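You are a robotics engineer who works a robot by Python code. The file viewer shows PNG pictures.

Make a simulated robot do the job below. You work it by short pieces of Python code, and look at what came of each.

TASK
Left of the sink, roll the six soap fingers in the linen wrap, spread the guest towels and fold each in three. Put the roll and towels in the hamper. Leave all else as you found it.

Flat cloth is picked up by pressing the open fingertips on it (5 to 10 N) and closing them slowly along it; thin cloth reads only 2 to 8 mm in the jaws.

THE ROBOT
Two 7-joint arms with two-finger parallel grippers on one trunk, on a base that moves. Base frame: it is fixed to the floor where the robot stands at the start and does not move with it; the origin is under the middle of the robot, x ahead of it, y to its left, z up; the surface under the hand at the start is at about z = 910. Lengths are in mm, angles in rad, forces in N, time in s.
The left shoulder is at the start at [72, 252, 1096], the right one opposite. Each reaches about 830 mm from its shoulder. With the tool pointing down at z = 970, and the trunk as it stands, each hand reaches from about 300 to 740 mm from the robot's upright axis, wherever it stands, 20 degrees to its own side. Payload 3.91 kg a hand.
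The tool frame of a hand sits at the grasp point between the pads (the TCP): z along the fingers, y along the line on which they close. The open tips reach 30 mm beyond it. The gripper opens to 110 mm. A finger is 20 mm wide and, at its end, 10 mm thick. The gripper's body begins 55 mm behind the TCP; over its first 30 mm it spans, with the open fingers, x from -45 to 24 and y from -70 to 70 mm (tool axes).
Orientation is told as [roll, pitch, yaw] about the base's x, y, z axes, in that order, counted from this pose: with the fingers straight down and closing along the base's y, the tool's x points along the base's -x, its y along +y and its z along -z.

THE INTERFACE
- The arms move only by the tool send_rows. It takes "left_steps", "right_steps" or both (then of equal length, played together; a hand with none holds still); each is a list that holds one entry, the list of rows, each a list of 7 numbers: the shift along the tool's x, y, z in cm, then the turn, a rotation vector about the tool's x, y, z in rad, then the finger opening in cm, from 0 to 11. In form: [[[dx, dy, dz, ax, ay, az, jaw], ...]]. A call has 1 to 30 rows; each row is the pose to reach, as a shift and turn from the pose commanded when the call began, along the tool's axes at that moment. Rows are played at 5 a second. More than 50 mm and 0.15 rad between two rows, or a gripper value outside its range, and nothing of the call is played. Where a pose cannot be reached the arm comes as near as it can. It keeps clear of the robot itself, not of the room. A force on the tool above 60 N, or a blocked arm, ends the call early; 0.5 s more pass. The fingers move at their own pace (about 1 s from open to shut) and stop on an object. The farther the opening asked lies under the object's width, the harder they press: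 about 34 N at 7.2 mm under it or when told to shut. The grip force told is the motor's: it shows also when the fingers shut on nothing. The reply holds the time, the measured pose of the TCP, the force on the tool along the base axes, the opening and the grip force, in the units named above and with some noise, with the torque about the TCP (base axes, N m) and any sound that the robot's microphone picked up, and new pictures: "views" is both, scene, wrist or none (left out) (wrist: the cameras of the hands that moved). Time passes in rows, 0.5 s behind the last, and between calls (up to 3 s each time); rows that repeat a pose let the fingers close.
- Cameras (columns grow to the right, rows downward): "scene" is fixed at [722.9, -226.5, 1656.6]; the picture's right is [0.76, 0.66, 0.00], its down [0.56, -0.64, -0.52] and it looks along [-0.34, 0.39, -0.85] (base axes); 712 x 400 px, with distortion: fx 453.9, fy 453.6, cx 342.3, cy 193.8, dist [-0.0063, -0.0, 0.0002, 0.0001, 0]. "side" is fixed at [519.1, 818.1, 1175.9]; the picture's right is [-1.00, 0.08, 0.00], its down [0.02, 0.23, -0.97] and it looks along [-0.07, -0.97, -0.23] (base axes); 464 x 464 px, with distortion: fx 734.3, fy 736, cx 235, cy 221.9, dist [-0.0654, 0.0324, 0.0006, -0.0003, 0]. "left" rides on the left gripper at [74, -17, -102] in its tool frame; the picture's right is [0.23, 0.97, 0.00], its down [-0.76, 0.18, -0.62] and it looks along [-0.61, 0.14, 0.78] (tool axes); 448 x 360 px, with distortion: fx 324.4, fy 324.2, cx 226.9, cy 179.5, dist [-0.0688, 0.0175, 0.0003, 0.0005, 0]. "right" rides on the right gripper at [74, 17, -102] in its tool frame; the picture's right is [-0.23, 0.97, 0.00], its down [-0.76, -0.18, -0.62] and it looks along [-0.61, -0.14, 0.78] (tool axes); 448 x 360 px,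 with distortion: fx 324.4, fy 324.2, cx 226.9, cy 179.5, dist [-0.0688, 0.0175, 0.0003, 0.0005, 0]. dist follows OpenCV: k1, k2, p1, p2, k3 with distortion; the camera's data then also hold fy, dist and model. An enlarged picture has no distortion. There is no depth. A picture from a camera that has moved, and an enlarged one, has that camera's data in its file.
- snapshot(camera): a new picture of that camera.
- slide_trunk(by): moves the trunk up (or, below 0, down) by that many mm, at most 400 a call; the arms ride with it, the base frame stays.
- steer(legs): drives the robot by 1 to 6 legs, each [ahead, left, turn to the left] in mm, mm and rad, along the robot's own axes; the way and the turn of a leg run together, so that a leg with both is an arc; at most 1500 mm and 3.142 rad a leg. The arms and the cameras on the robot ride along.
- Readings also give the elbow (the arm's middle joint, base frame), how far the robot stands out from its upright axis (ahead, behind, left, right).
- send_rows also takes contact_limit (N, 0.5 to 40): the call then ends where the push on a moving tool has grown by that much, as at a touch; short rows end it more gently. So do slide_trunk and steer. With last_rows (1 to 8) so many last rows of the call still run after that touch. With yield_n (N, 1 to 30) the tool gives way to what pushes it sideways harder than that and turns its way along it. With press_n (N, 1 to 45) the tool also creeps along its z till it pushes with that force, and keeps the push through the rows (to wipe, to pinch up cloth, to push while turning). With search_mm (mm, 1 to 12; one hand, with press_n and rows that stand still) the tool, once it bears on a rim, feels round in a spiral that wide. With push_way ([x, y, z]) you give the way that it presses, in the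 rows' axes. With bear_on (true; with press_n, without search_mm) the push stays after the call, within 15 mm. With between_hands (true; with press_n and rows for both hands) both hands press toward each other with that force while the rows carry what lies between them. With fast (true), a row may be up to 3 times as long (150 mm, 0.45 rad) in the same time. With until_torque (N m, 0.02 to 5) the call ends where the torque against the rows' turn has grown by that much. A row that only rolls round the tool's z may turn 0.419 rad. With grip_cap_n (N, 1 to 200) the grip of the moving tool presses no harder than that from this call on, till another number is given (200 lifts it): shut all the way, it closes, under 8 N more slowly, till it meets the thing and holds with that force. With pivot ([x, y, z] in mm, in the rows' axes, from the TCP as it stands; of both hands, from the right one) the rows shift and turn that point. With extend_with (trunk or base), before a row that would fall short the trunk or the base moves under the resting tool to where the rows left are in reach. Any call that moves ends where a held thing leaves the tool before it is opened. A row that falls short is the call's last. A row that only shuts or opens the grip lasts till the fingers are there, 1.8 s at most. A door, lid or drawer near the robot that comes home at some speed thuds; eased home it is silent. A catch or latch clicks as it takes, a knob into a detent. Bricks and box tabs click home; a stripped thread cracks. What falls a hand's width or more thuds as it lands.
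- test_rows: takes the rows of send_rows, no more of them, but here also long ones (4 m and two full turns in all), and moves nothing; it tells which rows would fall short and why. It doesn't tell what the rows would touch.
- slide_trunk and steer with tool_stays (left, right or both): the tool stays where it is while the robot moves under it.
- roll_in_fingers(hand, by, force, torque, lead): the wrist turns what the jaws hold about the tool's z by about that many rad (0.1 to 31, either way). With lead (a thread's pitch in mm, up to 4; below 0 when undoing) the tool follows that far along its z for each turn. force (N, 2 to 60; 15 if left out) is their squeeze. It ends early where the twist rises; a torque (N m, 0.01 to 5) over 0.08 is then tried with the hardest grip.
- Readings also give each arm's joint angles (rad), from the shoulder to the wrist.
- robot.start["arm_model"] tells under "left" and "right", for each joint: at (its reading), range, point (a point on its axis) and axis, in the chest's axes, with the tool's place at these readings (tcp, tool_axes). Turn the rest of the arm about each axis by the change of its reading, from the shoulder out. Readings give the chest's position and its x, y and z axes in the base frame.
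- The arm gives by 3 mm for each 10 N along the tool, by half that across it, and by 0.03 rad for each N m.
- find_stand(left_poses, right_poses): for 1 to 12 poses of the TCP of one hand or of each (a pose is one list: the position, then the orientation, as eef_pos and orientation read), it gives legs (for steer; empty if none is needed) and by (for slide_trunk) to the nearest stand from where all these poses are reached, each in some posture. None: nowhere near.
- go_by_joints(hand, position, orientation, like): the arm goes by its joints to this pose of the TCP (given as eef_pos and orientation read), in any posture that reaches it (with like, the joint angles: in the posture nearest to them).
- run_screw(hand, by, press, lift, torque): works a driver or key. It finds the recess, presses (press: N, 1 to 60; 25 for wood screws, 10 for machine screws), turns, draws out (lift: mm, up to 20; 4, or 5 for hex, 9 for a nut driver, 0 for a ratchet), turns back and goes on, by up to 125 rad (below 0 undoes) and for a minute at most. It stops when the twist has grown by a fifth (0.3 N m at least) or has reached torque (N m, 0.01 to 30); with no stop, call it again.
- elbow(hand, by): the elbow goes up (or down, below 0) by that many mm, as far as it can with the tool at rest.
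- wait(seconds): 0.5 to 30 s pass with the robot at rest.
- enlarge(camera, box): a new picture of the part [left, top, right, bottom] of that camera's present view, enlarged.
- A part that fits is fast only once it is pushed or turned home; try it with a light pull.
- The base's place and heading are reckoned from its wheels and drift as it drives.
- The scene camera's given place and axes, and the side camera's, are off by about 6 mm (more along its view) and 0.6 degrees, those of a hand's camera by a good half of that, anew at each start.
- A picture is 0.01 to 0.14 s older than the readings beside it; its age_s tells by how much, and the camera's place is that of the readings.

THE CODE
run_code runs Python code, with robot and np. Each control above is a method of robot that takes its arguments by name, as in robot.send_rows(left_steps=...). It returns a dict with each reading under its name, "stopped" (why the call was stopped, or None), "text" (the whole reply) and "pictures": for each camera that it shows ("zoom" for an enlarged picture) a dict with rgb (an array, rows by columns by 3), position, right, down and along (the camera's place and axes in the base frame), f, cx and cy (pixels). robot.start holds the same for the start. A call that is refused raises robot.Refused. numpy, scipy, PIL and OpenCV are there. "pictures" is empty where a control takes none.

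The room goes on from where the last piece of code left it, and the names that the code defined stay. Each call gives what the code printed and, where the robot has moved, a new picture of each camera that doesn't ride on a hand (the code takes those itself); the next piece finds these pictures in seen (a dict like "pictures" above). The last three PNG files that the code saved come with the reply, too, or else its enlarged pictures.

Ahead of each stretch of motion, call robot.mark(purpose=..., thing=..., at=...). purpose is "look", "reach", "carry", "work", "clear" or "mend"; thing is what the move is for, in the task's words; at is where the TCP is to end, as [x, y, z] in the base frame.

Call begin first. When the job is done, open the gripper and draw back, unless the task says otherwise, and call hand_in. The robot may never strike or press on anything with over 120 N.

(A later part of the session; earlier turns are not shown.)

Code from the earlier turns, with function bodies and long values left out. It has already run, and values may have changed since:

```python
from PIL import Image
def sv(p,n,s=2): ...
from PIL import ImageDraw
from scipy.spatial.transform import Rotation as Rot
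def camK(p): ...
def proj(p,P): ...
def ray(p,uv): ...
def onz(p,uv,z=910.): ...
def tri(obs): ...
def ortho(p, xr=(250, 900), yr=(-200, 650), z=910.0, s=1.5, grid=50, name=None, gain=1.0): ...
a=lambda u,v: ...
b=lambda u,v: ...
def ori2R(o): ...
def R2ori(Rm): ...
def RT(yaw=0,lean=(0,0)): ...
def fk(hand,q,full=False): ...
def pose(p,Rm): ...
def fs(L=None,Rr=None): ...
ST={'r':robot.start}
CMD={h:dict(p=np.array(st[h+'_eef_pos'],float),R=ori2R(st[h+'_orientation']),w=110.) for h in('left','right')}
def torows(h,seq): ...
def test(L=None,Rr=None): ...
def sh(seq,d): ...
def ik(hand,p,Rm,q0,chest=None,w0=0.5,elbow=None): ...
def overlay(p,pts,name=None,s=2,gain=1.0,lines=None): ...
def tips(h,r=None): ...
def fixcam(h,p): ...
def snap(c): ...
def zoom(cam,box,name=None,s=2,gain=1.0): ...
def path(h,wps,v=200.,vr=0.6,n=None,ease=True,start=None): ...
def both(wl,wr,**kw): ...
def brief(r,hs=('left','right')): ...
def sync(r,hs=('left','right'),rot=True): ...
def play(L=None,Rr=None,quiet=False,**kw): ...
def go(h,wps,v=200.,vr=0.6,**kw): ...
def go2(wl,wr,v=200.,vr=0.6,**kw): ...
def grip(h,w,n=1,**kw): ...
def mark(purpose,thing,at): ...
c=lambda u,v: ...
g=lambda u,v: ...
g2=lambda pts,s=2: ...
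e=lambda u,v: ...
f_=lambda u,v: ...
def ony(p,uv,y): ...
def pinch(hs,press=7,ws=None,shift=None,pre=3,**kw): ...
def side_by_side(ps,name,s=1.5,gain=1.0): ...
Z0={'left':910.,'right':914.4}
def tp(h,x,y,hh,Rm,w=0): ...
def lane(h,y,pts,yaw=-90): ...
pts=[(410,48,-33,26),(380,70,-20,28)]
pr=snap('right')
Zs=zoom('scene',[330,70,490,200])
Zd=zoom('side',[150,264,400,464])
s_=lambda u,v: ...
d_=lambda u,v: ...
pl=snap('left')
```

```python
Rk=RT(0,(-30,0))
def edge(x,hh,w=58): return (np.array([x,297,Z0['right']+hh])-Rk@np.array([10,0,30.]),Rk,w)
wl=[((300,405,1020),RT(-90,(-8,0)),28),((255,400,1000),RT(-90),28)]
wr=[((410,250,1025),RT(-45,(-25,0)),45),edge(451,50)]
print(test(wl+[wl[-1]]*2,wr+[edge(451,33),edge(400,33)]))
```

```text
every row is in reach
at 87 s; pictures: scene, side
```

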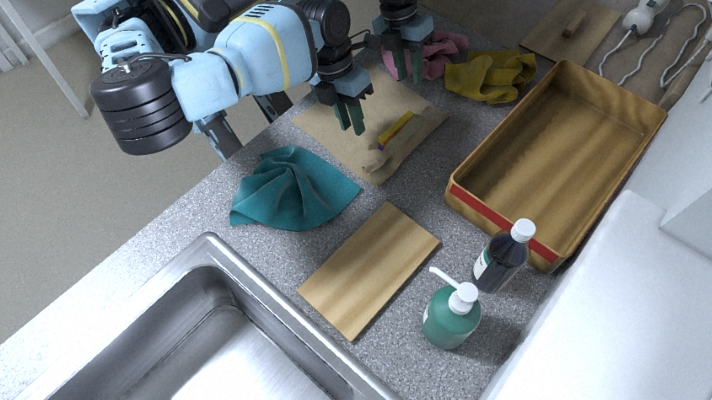

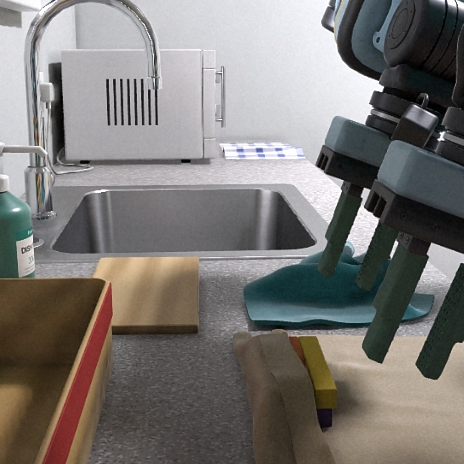

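```python
mark('reach','linen wrap',edge(451,36)[0])
r=go2(wl,wr,v=150,vr=0.7)
pr=snap('right'); 
overlay(pr,[(451,297+s*33,948) for s in(1,-1)],'z1.png',s=2)
ortho(pr,xr=(380,500),yr=(220,380),s=5,z=948,grid=10,name='o1.png')
```

```text
left p [255.2, 402.0, 996.4] o [-0.002, -0.007, -1.572] F [0.2, -0.2, -0.5] w 28.6 g 0.0 q [2.61, 0.64, -1.73, 2.37, 1.97, -1.38, 0.09]
right p [444.1, 296.0, 992.1] o [-0.005, -0.522, 0.007] F [0.6, 0.1, -0.4] w 56.9 g 0.0 q [2.52, 0.18, -1.82, 1.82, -1.74, 1.34, -1.48]
TEXT ["left joints allow a turn about the tool's z of: [3.142, -2.967]", "right joints allow a turn about the tool's z of: [4.712, -1.396]"]
at 90 s; pictures: scene, side, z1.png, o1.png
```

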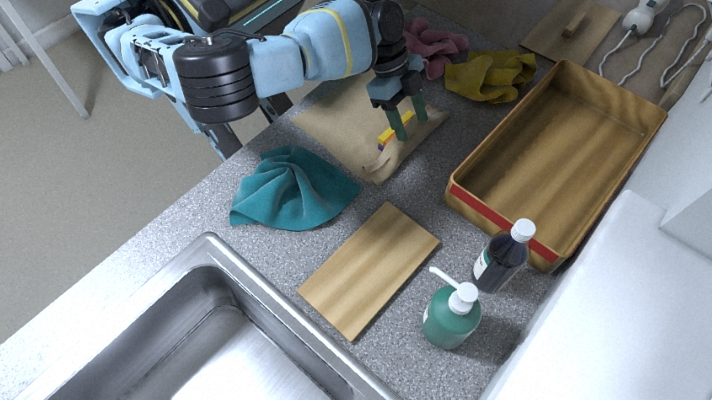

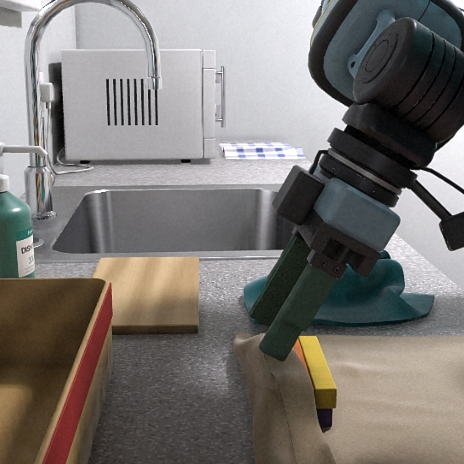

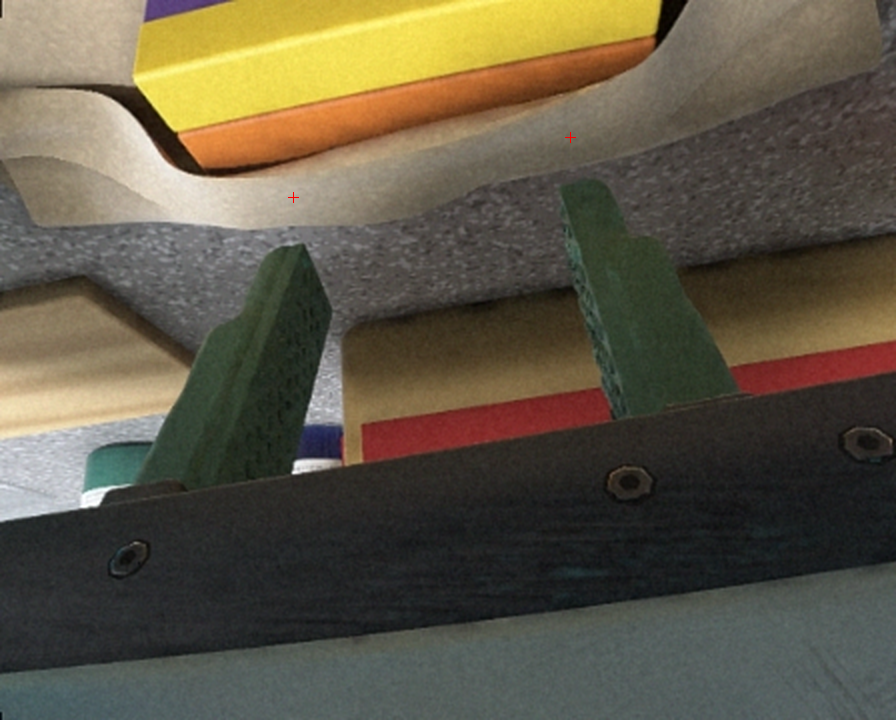

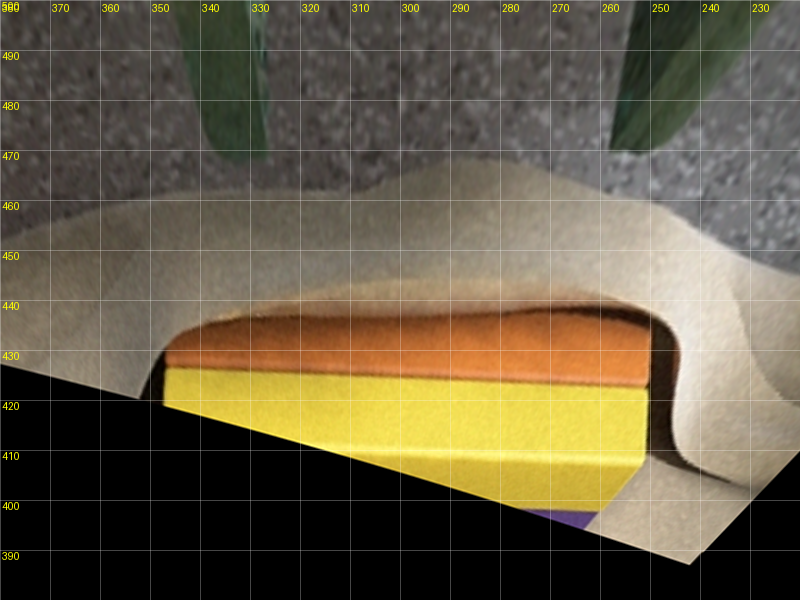

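```python
go('right',[edge(453,41)],v=60,quiet=True)
r=go('right',[edge(453,30)],v=10,contact_limit=1.5)
p0=np.array(r['right_eef_pos']); print('edge h',(p0+Rk@np.array([10,0,30.]))-[0,0,Z0['right']])
mark('work','linen wrap',p0+[-48,0,0])
r=go('right',[(p0+[-20,0,-0.2],Rk,58)],v=30)
pr=snap('right'); overlay(pr,None,'z1.png',s=2)
zoom('side',[200,294,370,464],'z2.png',2,1.2)
```

```text
right p [446.5, 296.3, 979.3] o [-0.004, -0.522, 0.003] F [0.6, -0.2, 0.5] w 56.8 g 0.0 q [2.49, 0.18, -1.84, 1.82, -1.77, 1.32, -1.46]
STOPPED stopped in row 5 (right hand): the force on the tool changed by as much as was asked; the commanded pose now lies on the row's line, as far along as the tool got
TEXT ["right joints allow a turn about the tool's z of: [4.712, -1.571]", "stopped in row 5 (right hand): the force on the tool changed by as much as was asked; the commanded pose now lies on the row's line, as far along as the tool got"]
edge h [452.84 296.3   33.92]
right p [426.7, 296.1, 979.4] o [-0.002, -0.524, 0.003] F [0.9, 0.0, 0.2] w 56.9 g 0.0 q [2.51, 0.18, -1.83, 1.89, -1.77, 1.34, -1.4]
TEXT ["right joints allow a turn about the tool's z of: [4.712, -1.571]"]
at 94 s; pictures: scene, side, z1.png, z2.png
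```

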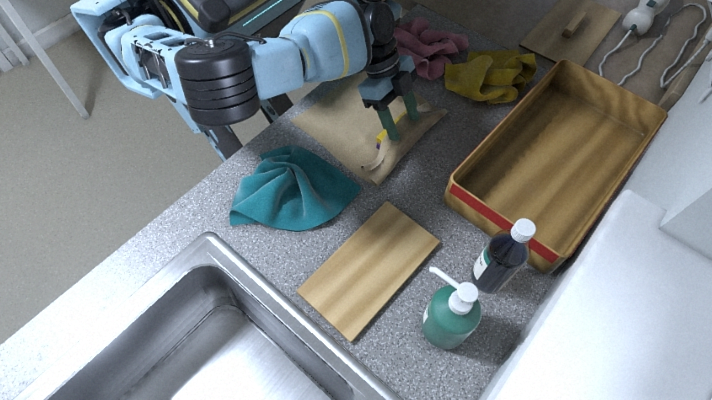

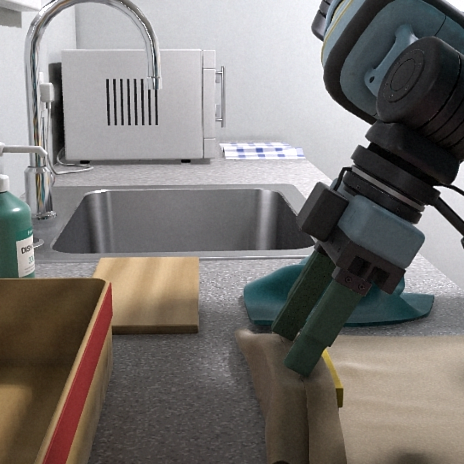

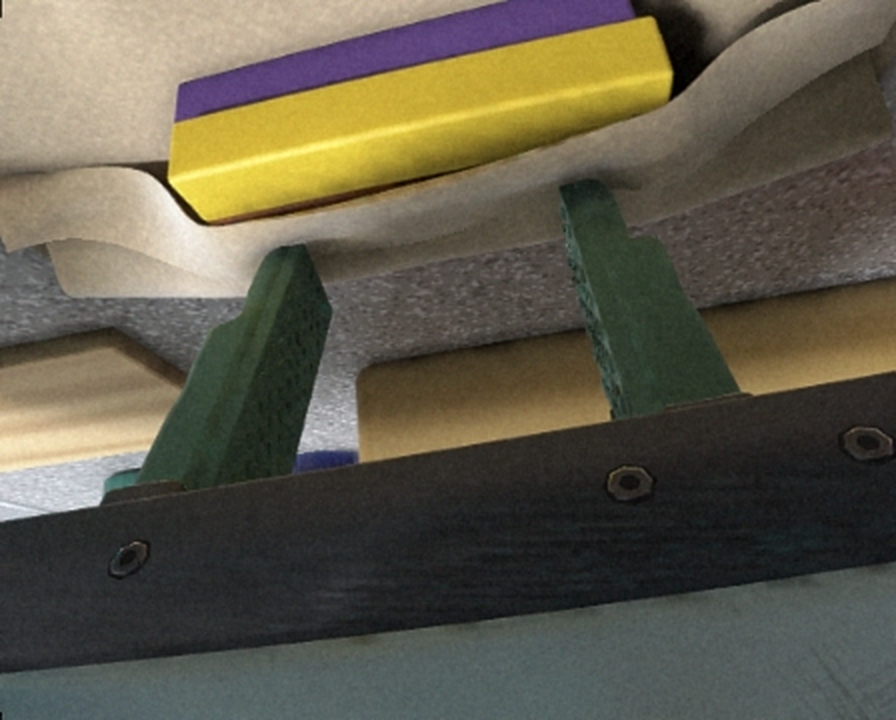

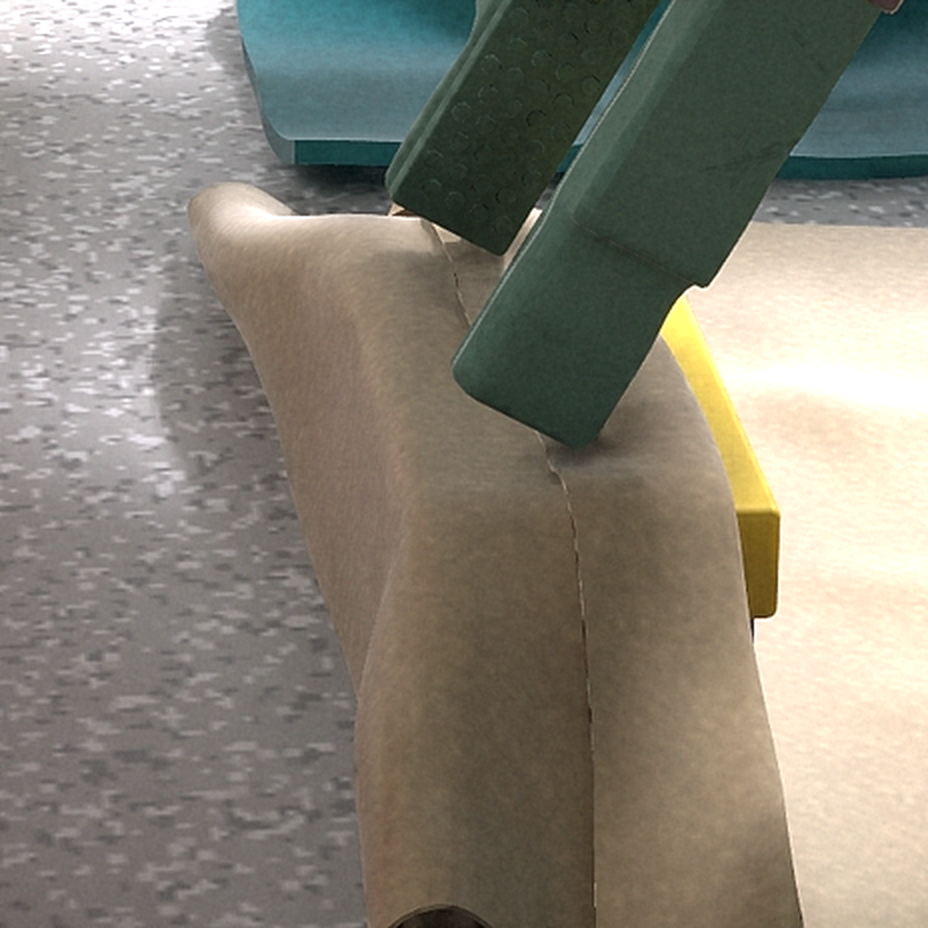

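```python
print('yellow top near',onz(pr,g2([(168,180),(671,68)]),947)); print('yellow bottom near',onz(pr,g2([(175,122),(655,17)]),931))
print('purple bottom near',onz(pr,g2([(180,85),(510,0)]),915))
print('fold',onz(pr,g2([(270,222),(420,185),(580,135)]),950))
print(ony(seen['side'],[(343,389),(342,407),(338,412)],348))
zoom('scene',[350,90,460,190],'z3.png',2,1.4)
```

```text
yellow top near [[404.64 249.92 947.  ]
 [406.03 346.74 947.  ]]
yellow bottom near [[405.88 249.49 931.  ]
 [409.02 347.97 931.  ]]
purple bottom near [[410.69 246.48 915.  ]
 [410.99 321.91 915.  ]]
fold [[420.88 263.77 950.  ]
 [419.79 297.08 950.  ]
 [415.16 329.73 950.  ]]
[[406.77 348.   942.64]
 [406.97 348.   928.66]
 [409.72 348.   924.87]]
at 94 s; pictures: z3.png
```

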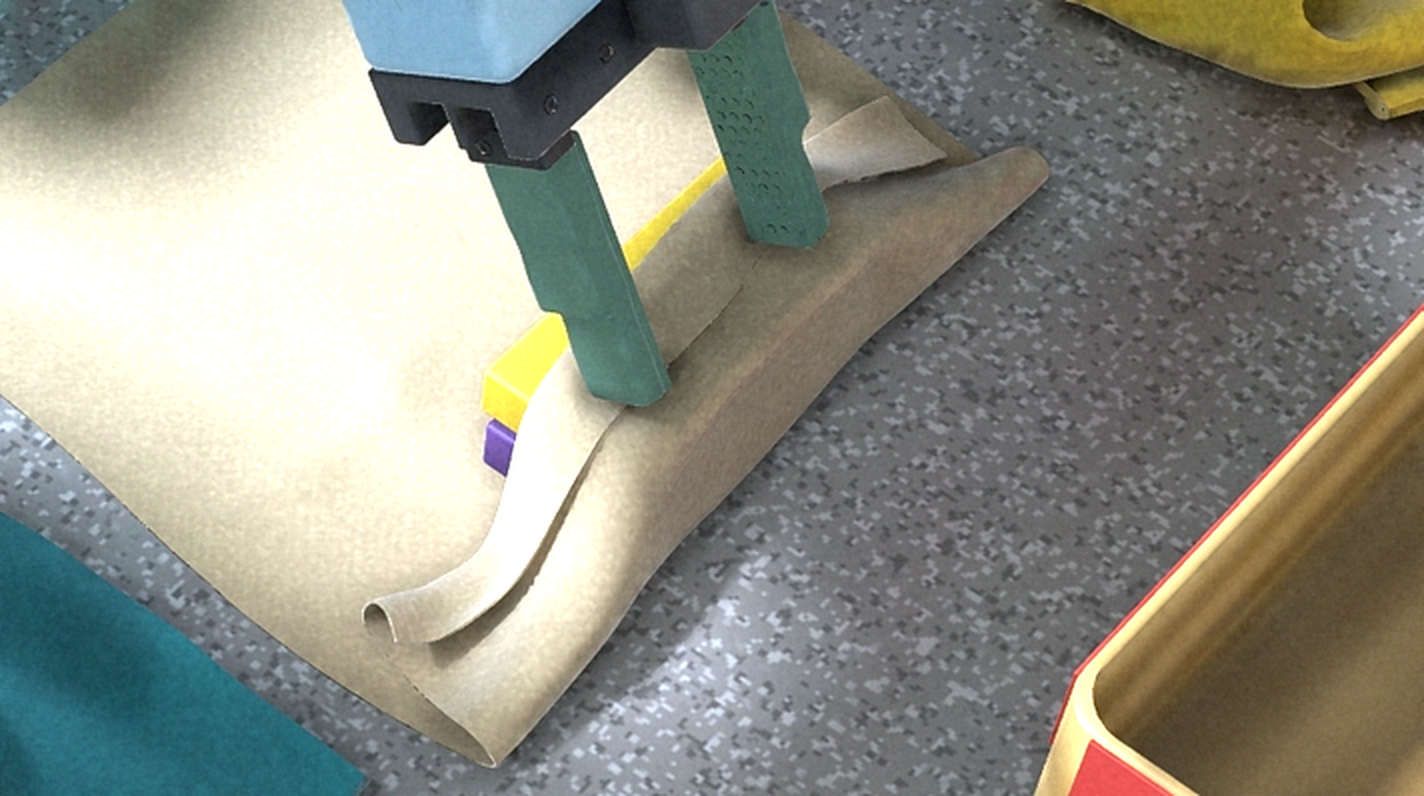

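```python
r=go('right',[(p0+[-31,0,0.1],Rk,58)],v=25)
pr=snap('right'); overlay(pr,None,'z1.png',s=2)
zoom('side',[220,314,370,464],'z2.png',2,1.2)
```

```text
right p [414.9, 296.0, 979.4] o [-0.004, -0.522, 0.004] F [0.8, -0.1, -0.2] w 56.8 g 0.1 q [2.51, 0.18, -1.82, 1.92, -1.77, 1.36, -1.37]
TEXT ["right joints allow a turn about the tool's z of: [4.538, -1.571]"]
at 96 s; pictures: scene, side, z1.png, z2.png
```

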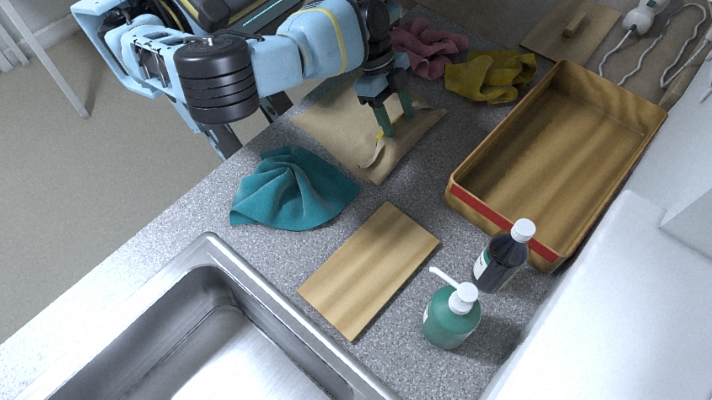

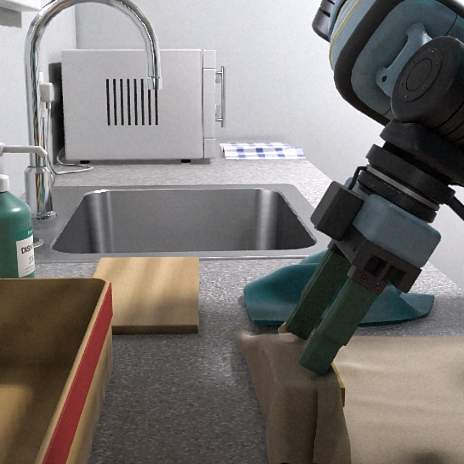

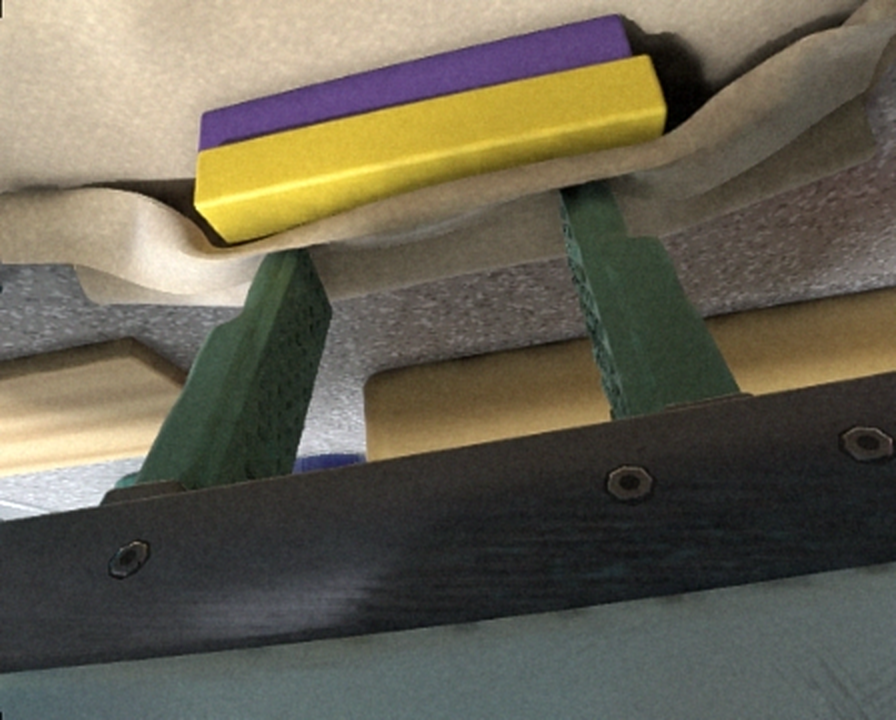

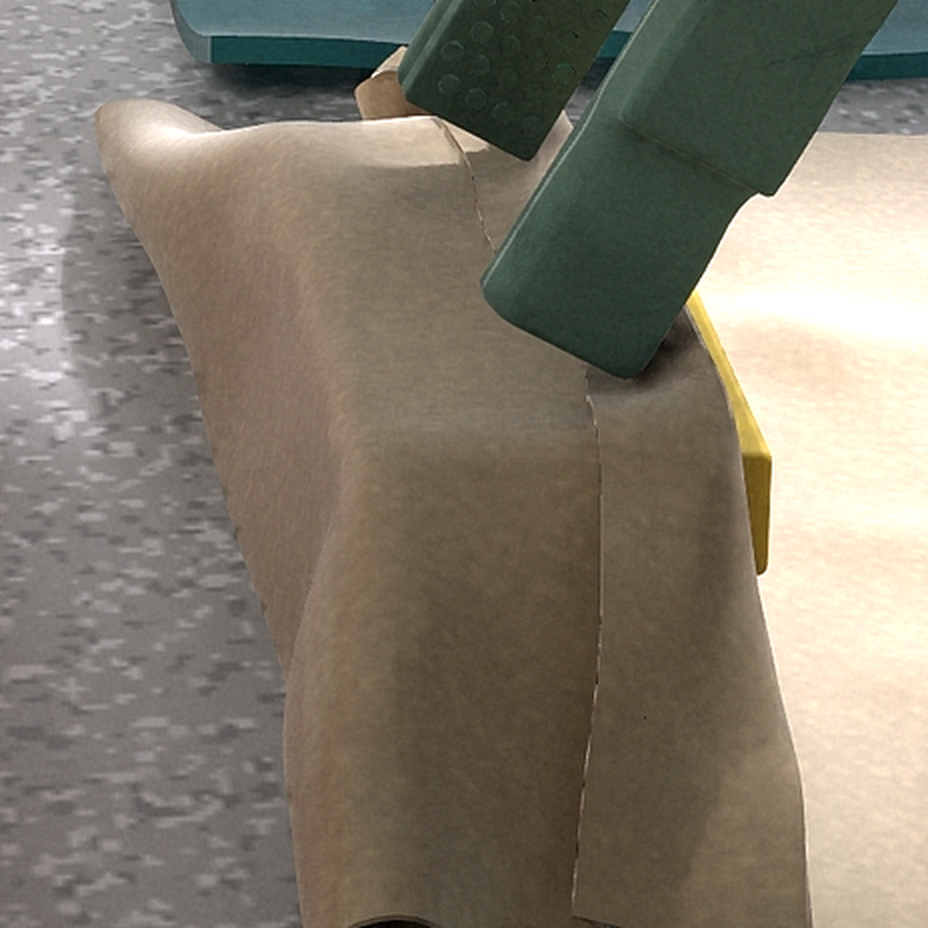

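```python
r=go('right',[(p0+[-40,0,0.0],Rk,58),(p0+[-47,0,1.5],Rk,58),(p0+[-60,0,3],Rk,58)],v=30)
pr=snap('right'); overlay(pr,None,'z1.png',s=2)
zoom('side',[230,314,380,464],'z2.png',2,1.2)
```

```text
right p [386.8, 296.0, 982.2] o [-0.004, -0.522, 0.004] F [0.7, 0.1, -0.6] w 56.9 g 0.0 q [2.53, 0.18, -1.8, 2.01, -1.76, 1.39, -1.29]
TEXT ["right joints allow a turn about the tool's z of: [4.538, -1.745]"]
at 97 s; pictures: scene, side, z1.png, z2.png
```

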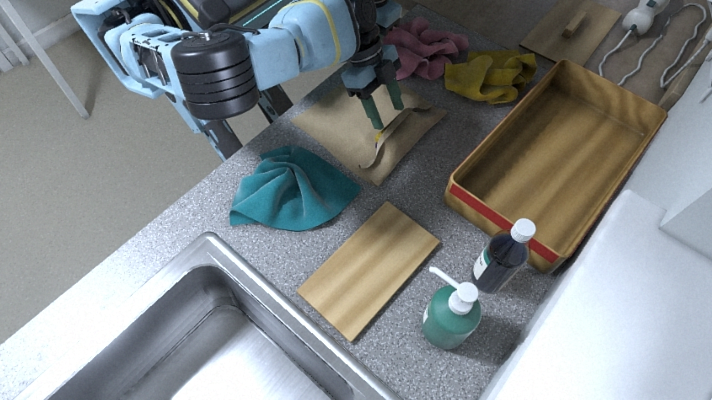

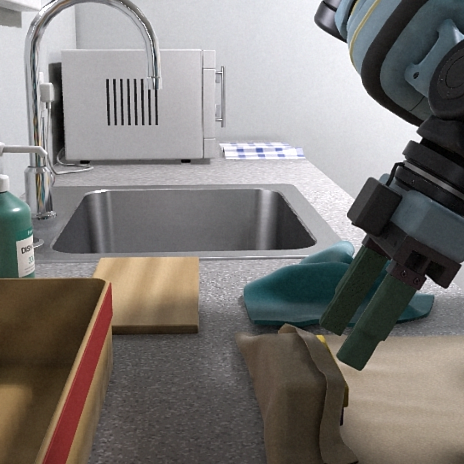

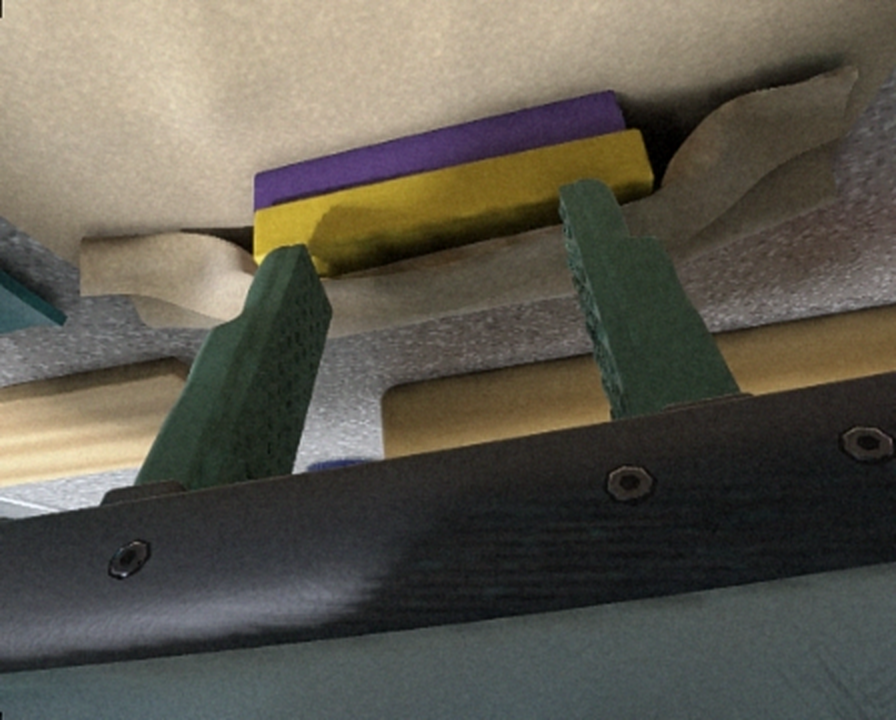

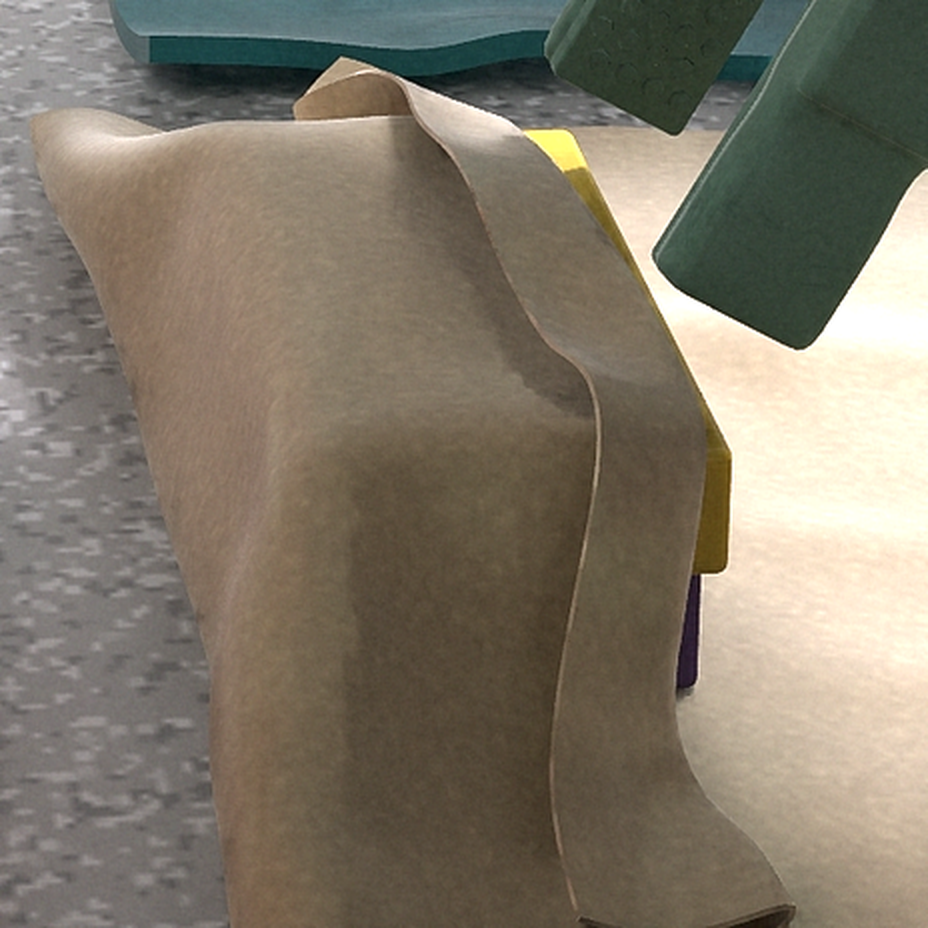

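```python
Rz=RT(0)
def lane0(h,y,pts): return [tp(h,x,y,hh,RT(0,(ln,0)),w) for x,hh,ln,w in pts]
for x0 in (228,):
  for ln in (0,8):
    pts=[(260,70,0,26),(x0,40,ln,26),(x0,0,ln,26),(250,60,ln,0),(410,130,10,0),(553,35,0,0)]
    print(x0,ln,test(lane0('left',400,pts),lane0('right',220,pts)))
ortho(seen['scene'],xr=(180,600),yr=(100,480),s=2.5,z=912,grid=20,name='o0.png',gain=1.1)
pl=snap('left'); ortho(pl,xr=(150,400),yr=(250,500),s=3,z=910,grid=10,name='o1.png')
```

```text
228 0 every row is in reach
228 8 every row is in reach
at 97 s; pictures: scene, side, o0.png, o1.png
```

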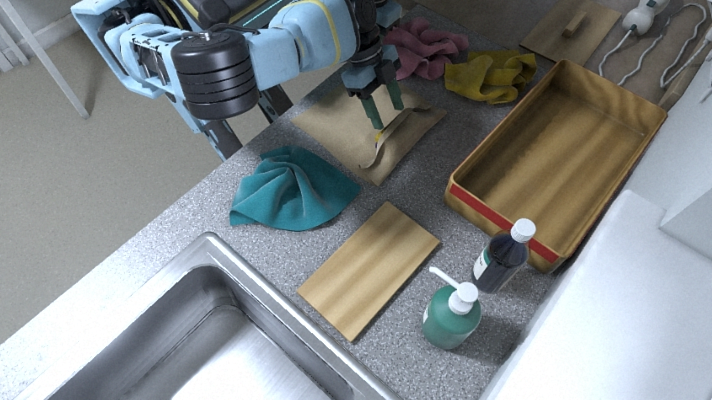

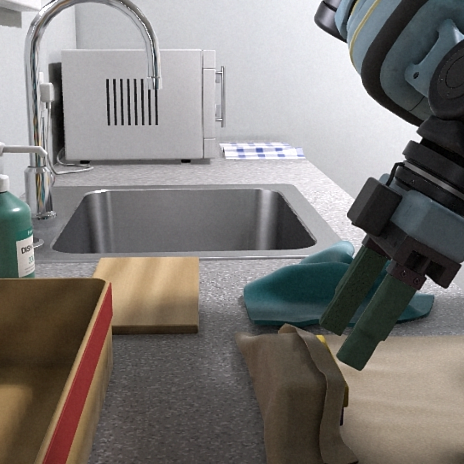

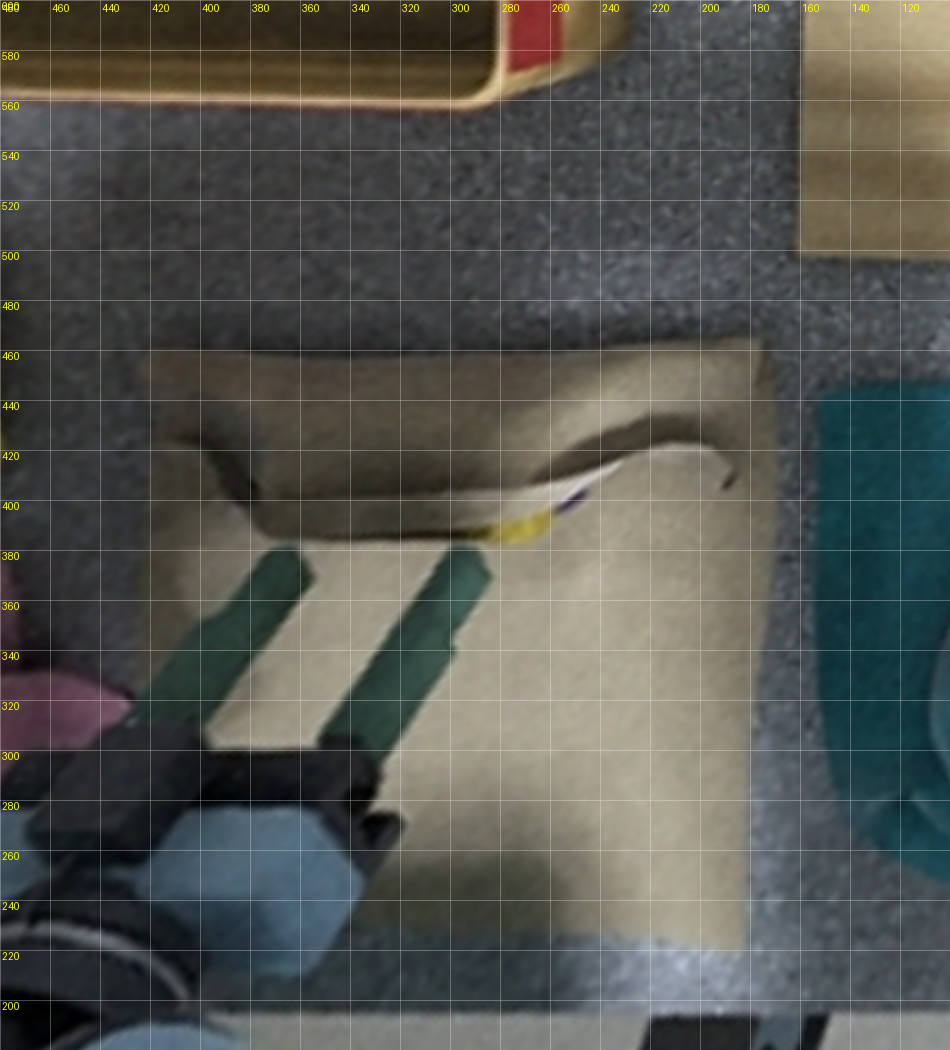

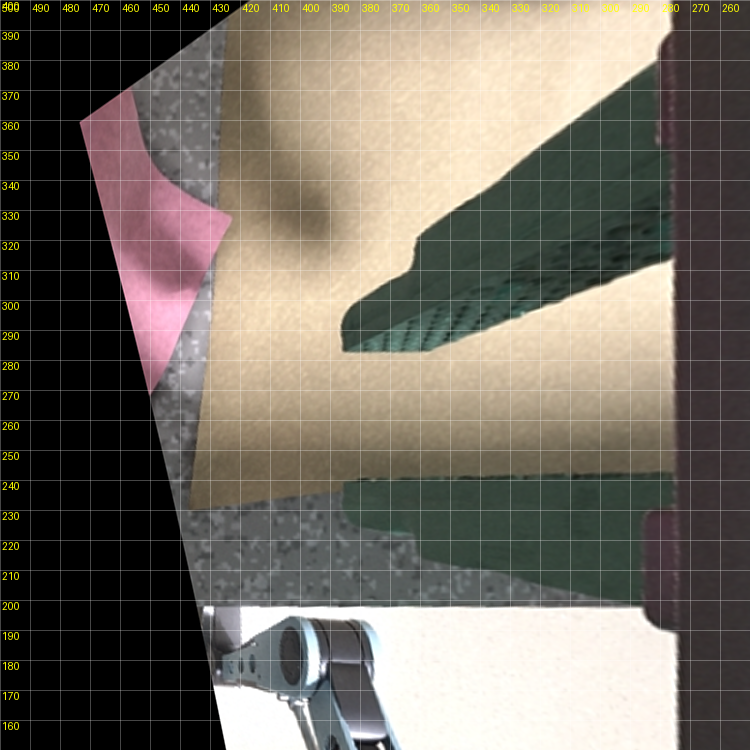

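```python
mark('reach','linen wrap',(235,310,944))
wl=[tp('left',252,408,60,RT(-45),26),tp('left',240,402,30,RT(0),26)]
wr=[tp('right',320,245,65,RT(0,(-15,0)),35),tp('right',232,220,30,RT(0),26)]
r=go2(wl,wr,v=150,vr=0.7)
def handmaps(name,half=60,s=4,hs=('left','right'),dz=0,dx=25):
    ims=[]; out={}
    for h in hs:
        p=snap(h); out[h]=p; T=tips(h); c=T.mean(0)
        xr=(c[0]-half+dx,c[0]+half+dx); yr=(c[1]-half,c[1]+half)
        im=ortho(p,xr=xr,yr=yr,z=Z0[h]+dz,s=s,grid=20); dr=ImageDraw.Draw(im)
        for k in (0,1): dr.line([((yr[1]-T[i,1])*s,(xr[1]-T[i,0])*s) for i in (k,k+2)],fill=(255,0,0),width=2)
        ims.append(im)
    W=Image.new('RGB',(sum(i.width for i in ims),max(i.height for i in ims))); x=0
    for im in ims: W.paste(im,(x,0)); x+=im.width
    W.save(name); return out
hp=handmaps('o0.png',s=5,dx=10)
```

```text
left p [239.9, 403.1, 966.5] o [-0.002, -0.002, 0.0] F [-0.3, -0.1, -0.5] w 25.6 g 0.2 q [2.61, 0.62, -1.82, 2.45, 1.89, -1.3, 1.74]
right p [231.8, 220.0, 974.5] o [-0.002, -0.002, 0.002] F [0.5, 0.0, -0.2] w 26.8 g 0.0 q [2.49, 0.41, -1.66, 2.35, -1.25, 1.38, -1.26]
TEXT ["left joints allow a turn about the tool's z of: [4.887, -1.396]", "right joints allow a turn about the tool's z of: [4.363, -1.745]"]
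at 100 s; pictures: scene, side, o0.png
```

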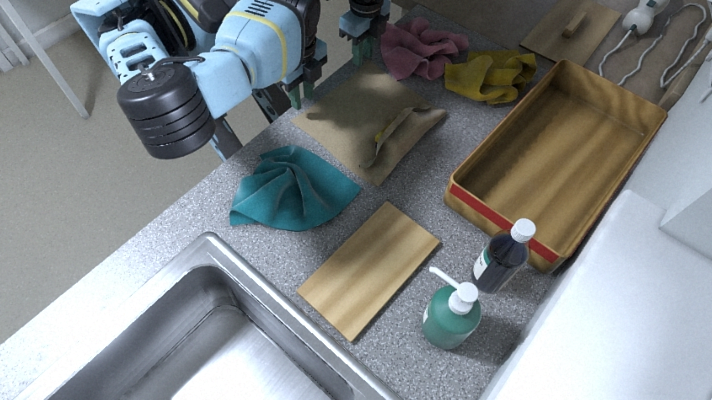

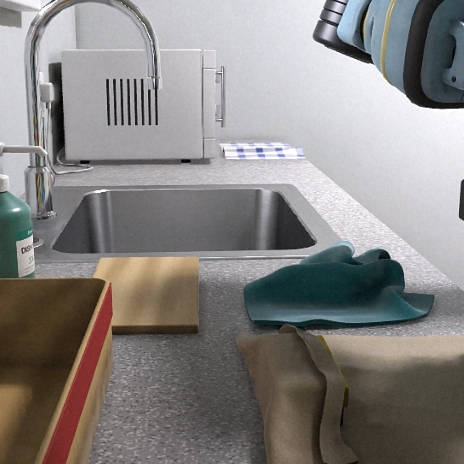

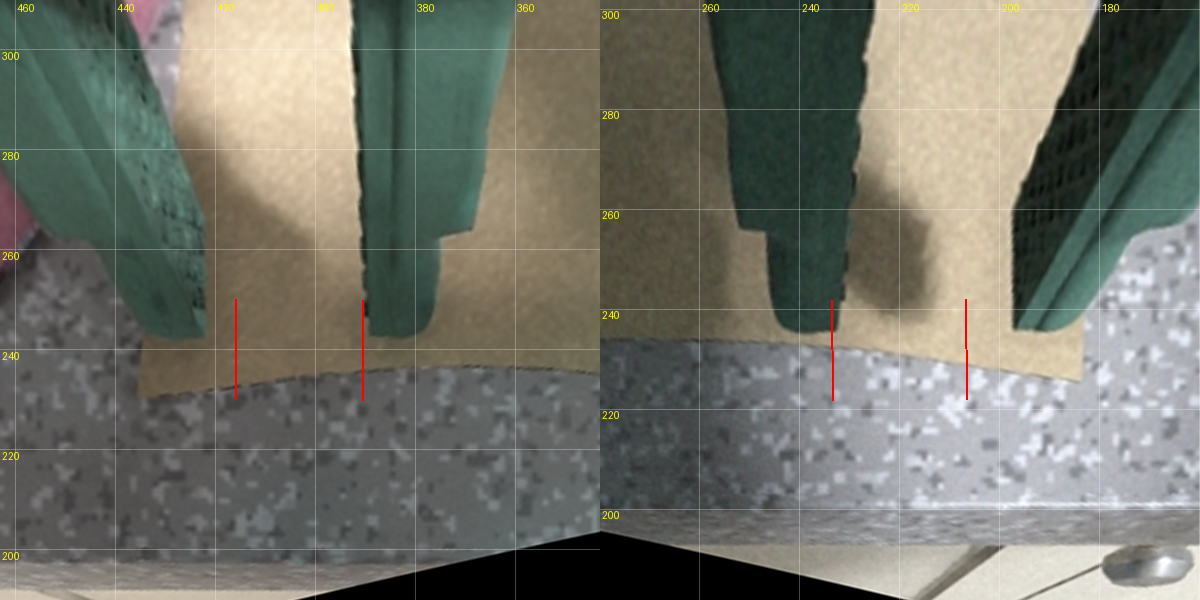

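```python
go2([tp('left',239.5,403,3,Rz,26)],[tp('right',236,219,3,Rz,26)],v=80,quiet=True)
mark('work','linen wrap',(238,310,943))
r=pinch(('left','right'),press=7,shift={'left':(0,-12,0),'right':(0,12,0)},pre=4)
pl=snap('left'); pr=snap('right'); side_by_side([pl,pr],'z1.png',s=1.7)
```

```text
left p [239.2, 392.3, 940.2] o [-0.003, -0.004, -0.002] F [0.3, 0.7, 5.1] w 0.0 g 26.2 q [2.55, 0.56, -1.85, 2.45, 1.79, -1.26, 1.79]
right p [235.5, 230.5, 944.0] o [-0.002, -0.002, 0.002] F [0.9, -1.2, 8.3] w 1.6 g 33.5 q [2.43, 0.37, -1.71, 2.33, -1.36, 1.35, -1.23]
TEXT ["left joints allow a turn about the tool's z of: [4.712, -1.396]", "right joints allow a turn about the tool's z of: [4.363, -1.745]"]
at 104 s; pictures: scene, side, z1.png
```

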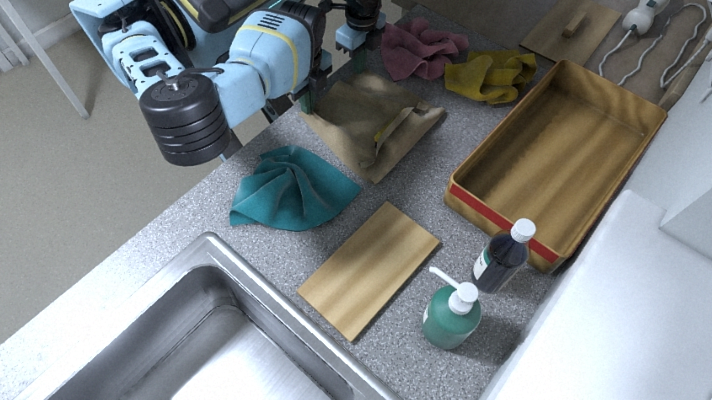

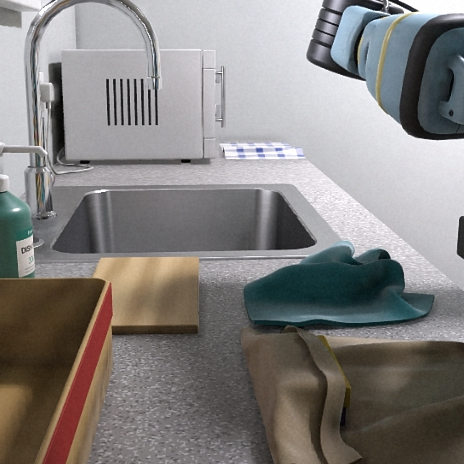

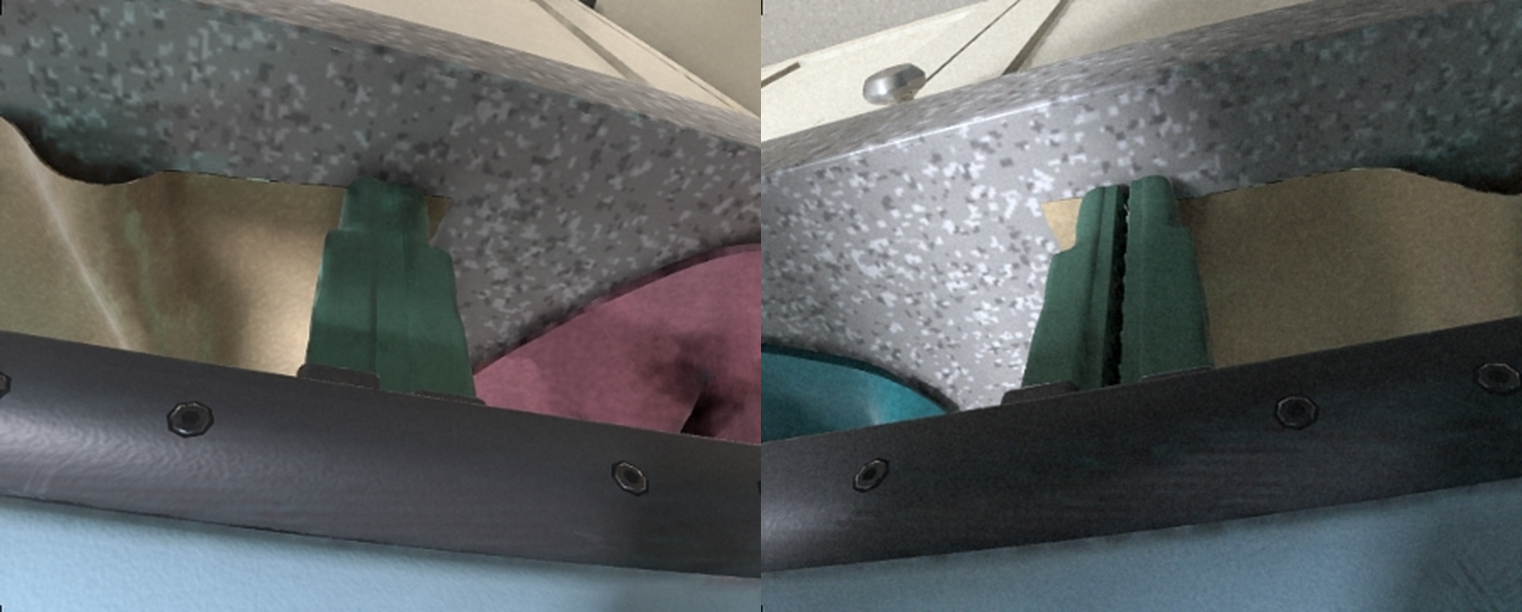

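```python
print(ST['r']['left_torque'],ST['r']['right_torque'])
mark('mend','linen wrap',(239,404,940))
c=CMD['left']; p=c['p'].copy()
seq=[(p+[0,13*i/5,0],Rz,28*i/5) for i in range(1,6)]; seq+=[seq[-1]]*4
r=play(L=seq,press_n=9); print(r['left_torque'])
pl=snap('left'); overlay(pl,None,'z1.png',s=2)
```

```text
[0.1, 0.0, 0.01] [0.0, 0.01, -0.01]
left p [239.5, 404.0, 940.5] o [-0.009, -0.002, -0.003] F [-0.1, -2.9, 8.1] w 28.1 g 0.1 q [2.55, 0.61, -1.86, 2.47, 1.79, -1.27, 1.76]
TEXT ["left joints allow a turn about the tool's z of: [4.712, -1.396]"]
[0.13, -0.03, 0.01]
at 106 s; pictures: scene, side, z1.png
```

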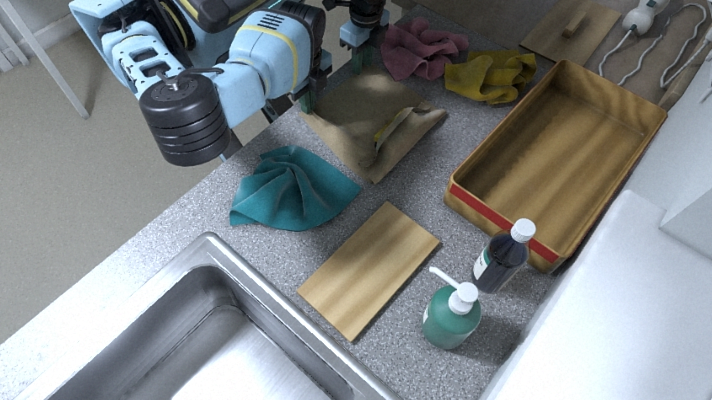

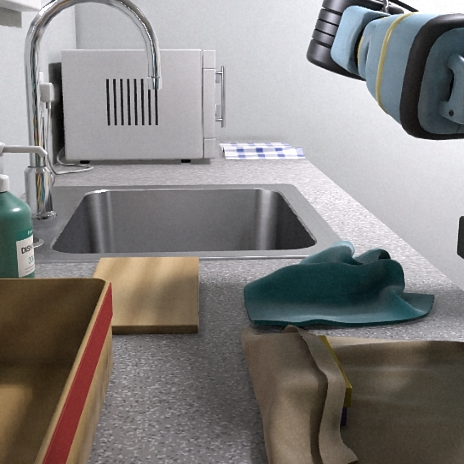

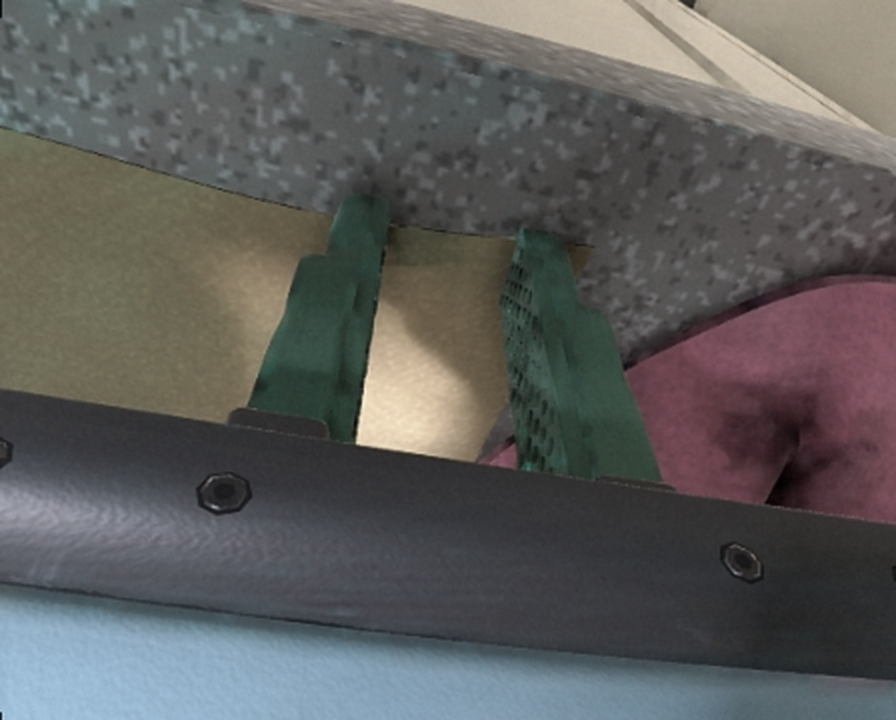

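```python
def lever(r,h):
    F=np.array(r[h+'_force']); T=np.array(r[h+'_torque'])
    return 1000*(T[0]-0.03*F[1])/F[2], -1000*(T[1]+0.03*F[0])/F[2]   # y, x of the centre of pressure
Rl=Rot.from_rotvec([0.016,0,0]).as_matrix()@Rz
p=CMD['left']['p']+[0,-0.6,-0.3]
r=play(L=[(p,Rl,28)]*4,press_n=9); print(r['left_torque'],lever(r,'left'))
```

```text
left p [239.6, 403.5, 940.0] o [0.007, -0.005, -0.004] F [-0.7, -2.8, 10.8] w 28.1 g 0.0 q [2.55, 0.6, -1.86, 2.46, 1.79, -1.28, 1.77]
TEXT ["left joints allow a turn about the tool's z of: [4.712, -1.396]"]
[0.21, -0.03, 0.03] (np.float64(27.22222222222222), np.float64(4.722222222222222))
at 107 s; pictures: scene, side
```

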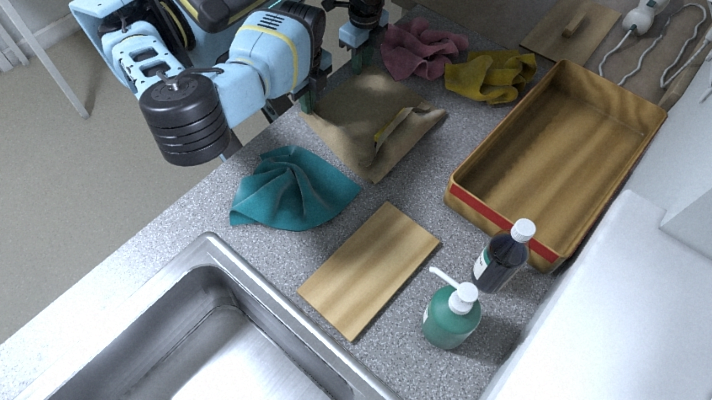

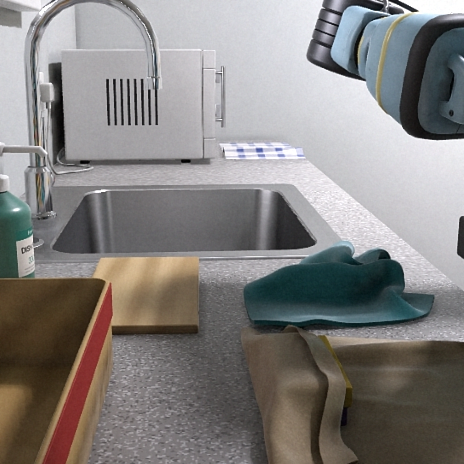

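```python
Rl=Rot.from_rotvec([0.034,0,0]).as_matrix()@Rz
p=CMD['left']['p']+[0,-0.9,-0.3]
r=play(L=[(p,Rl,28)]*4,press_n=9); print(r['left_torque'],lever(r,'left'))
zoom('left',[150,80,310,170],'z1.png',3,1.5)
```

```text
left p [239.7, 403.2, 940.0] o [0.02, -0.006, -0.004] F [-0.6, -1.0, 10.0] w 28.5 g 0.0 q [2.55, 0.59, -1.86, 2.46, 1.79, -1.29, 1.78]
TEXT ["left joints allow a turn about the tool's z of: [4.712, -1.396]"]
[-0.15, -0.04, 0.0] (np.float64(-12.0), np.float64(5.799999999999999))
at 108 s; pictures: scene, side, z1.png
```

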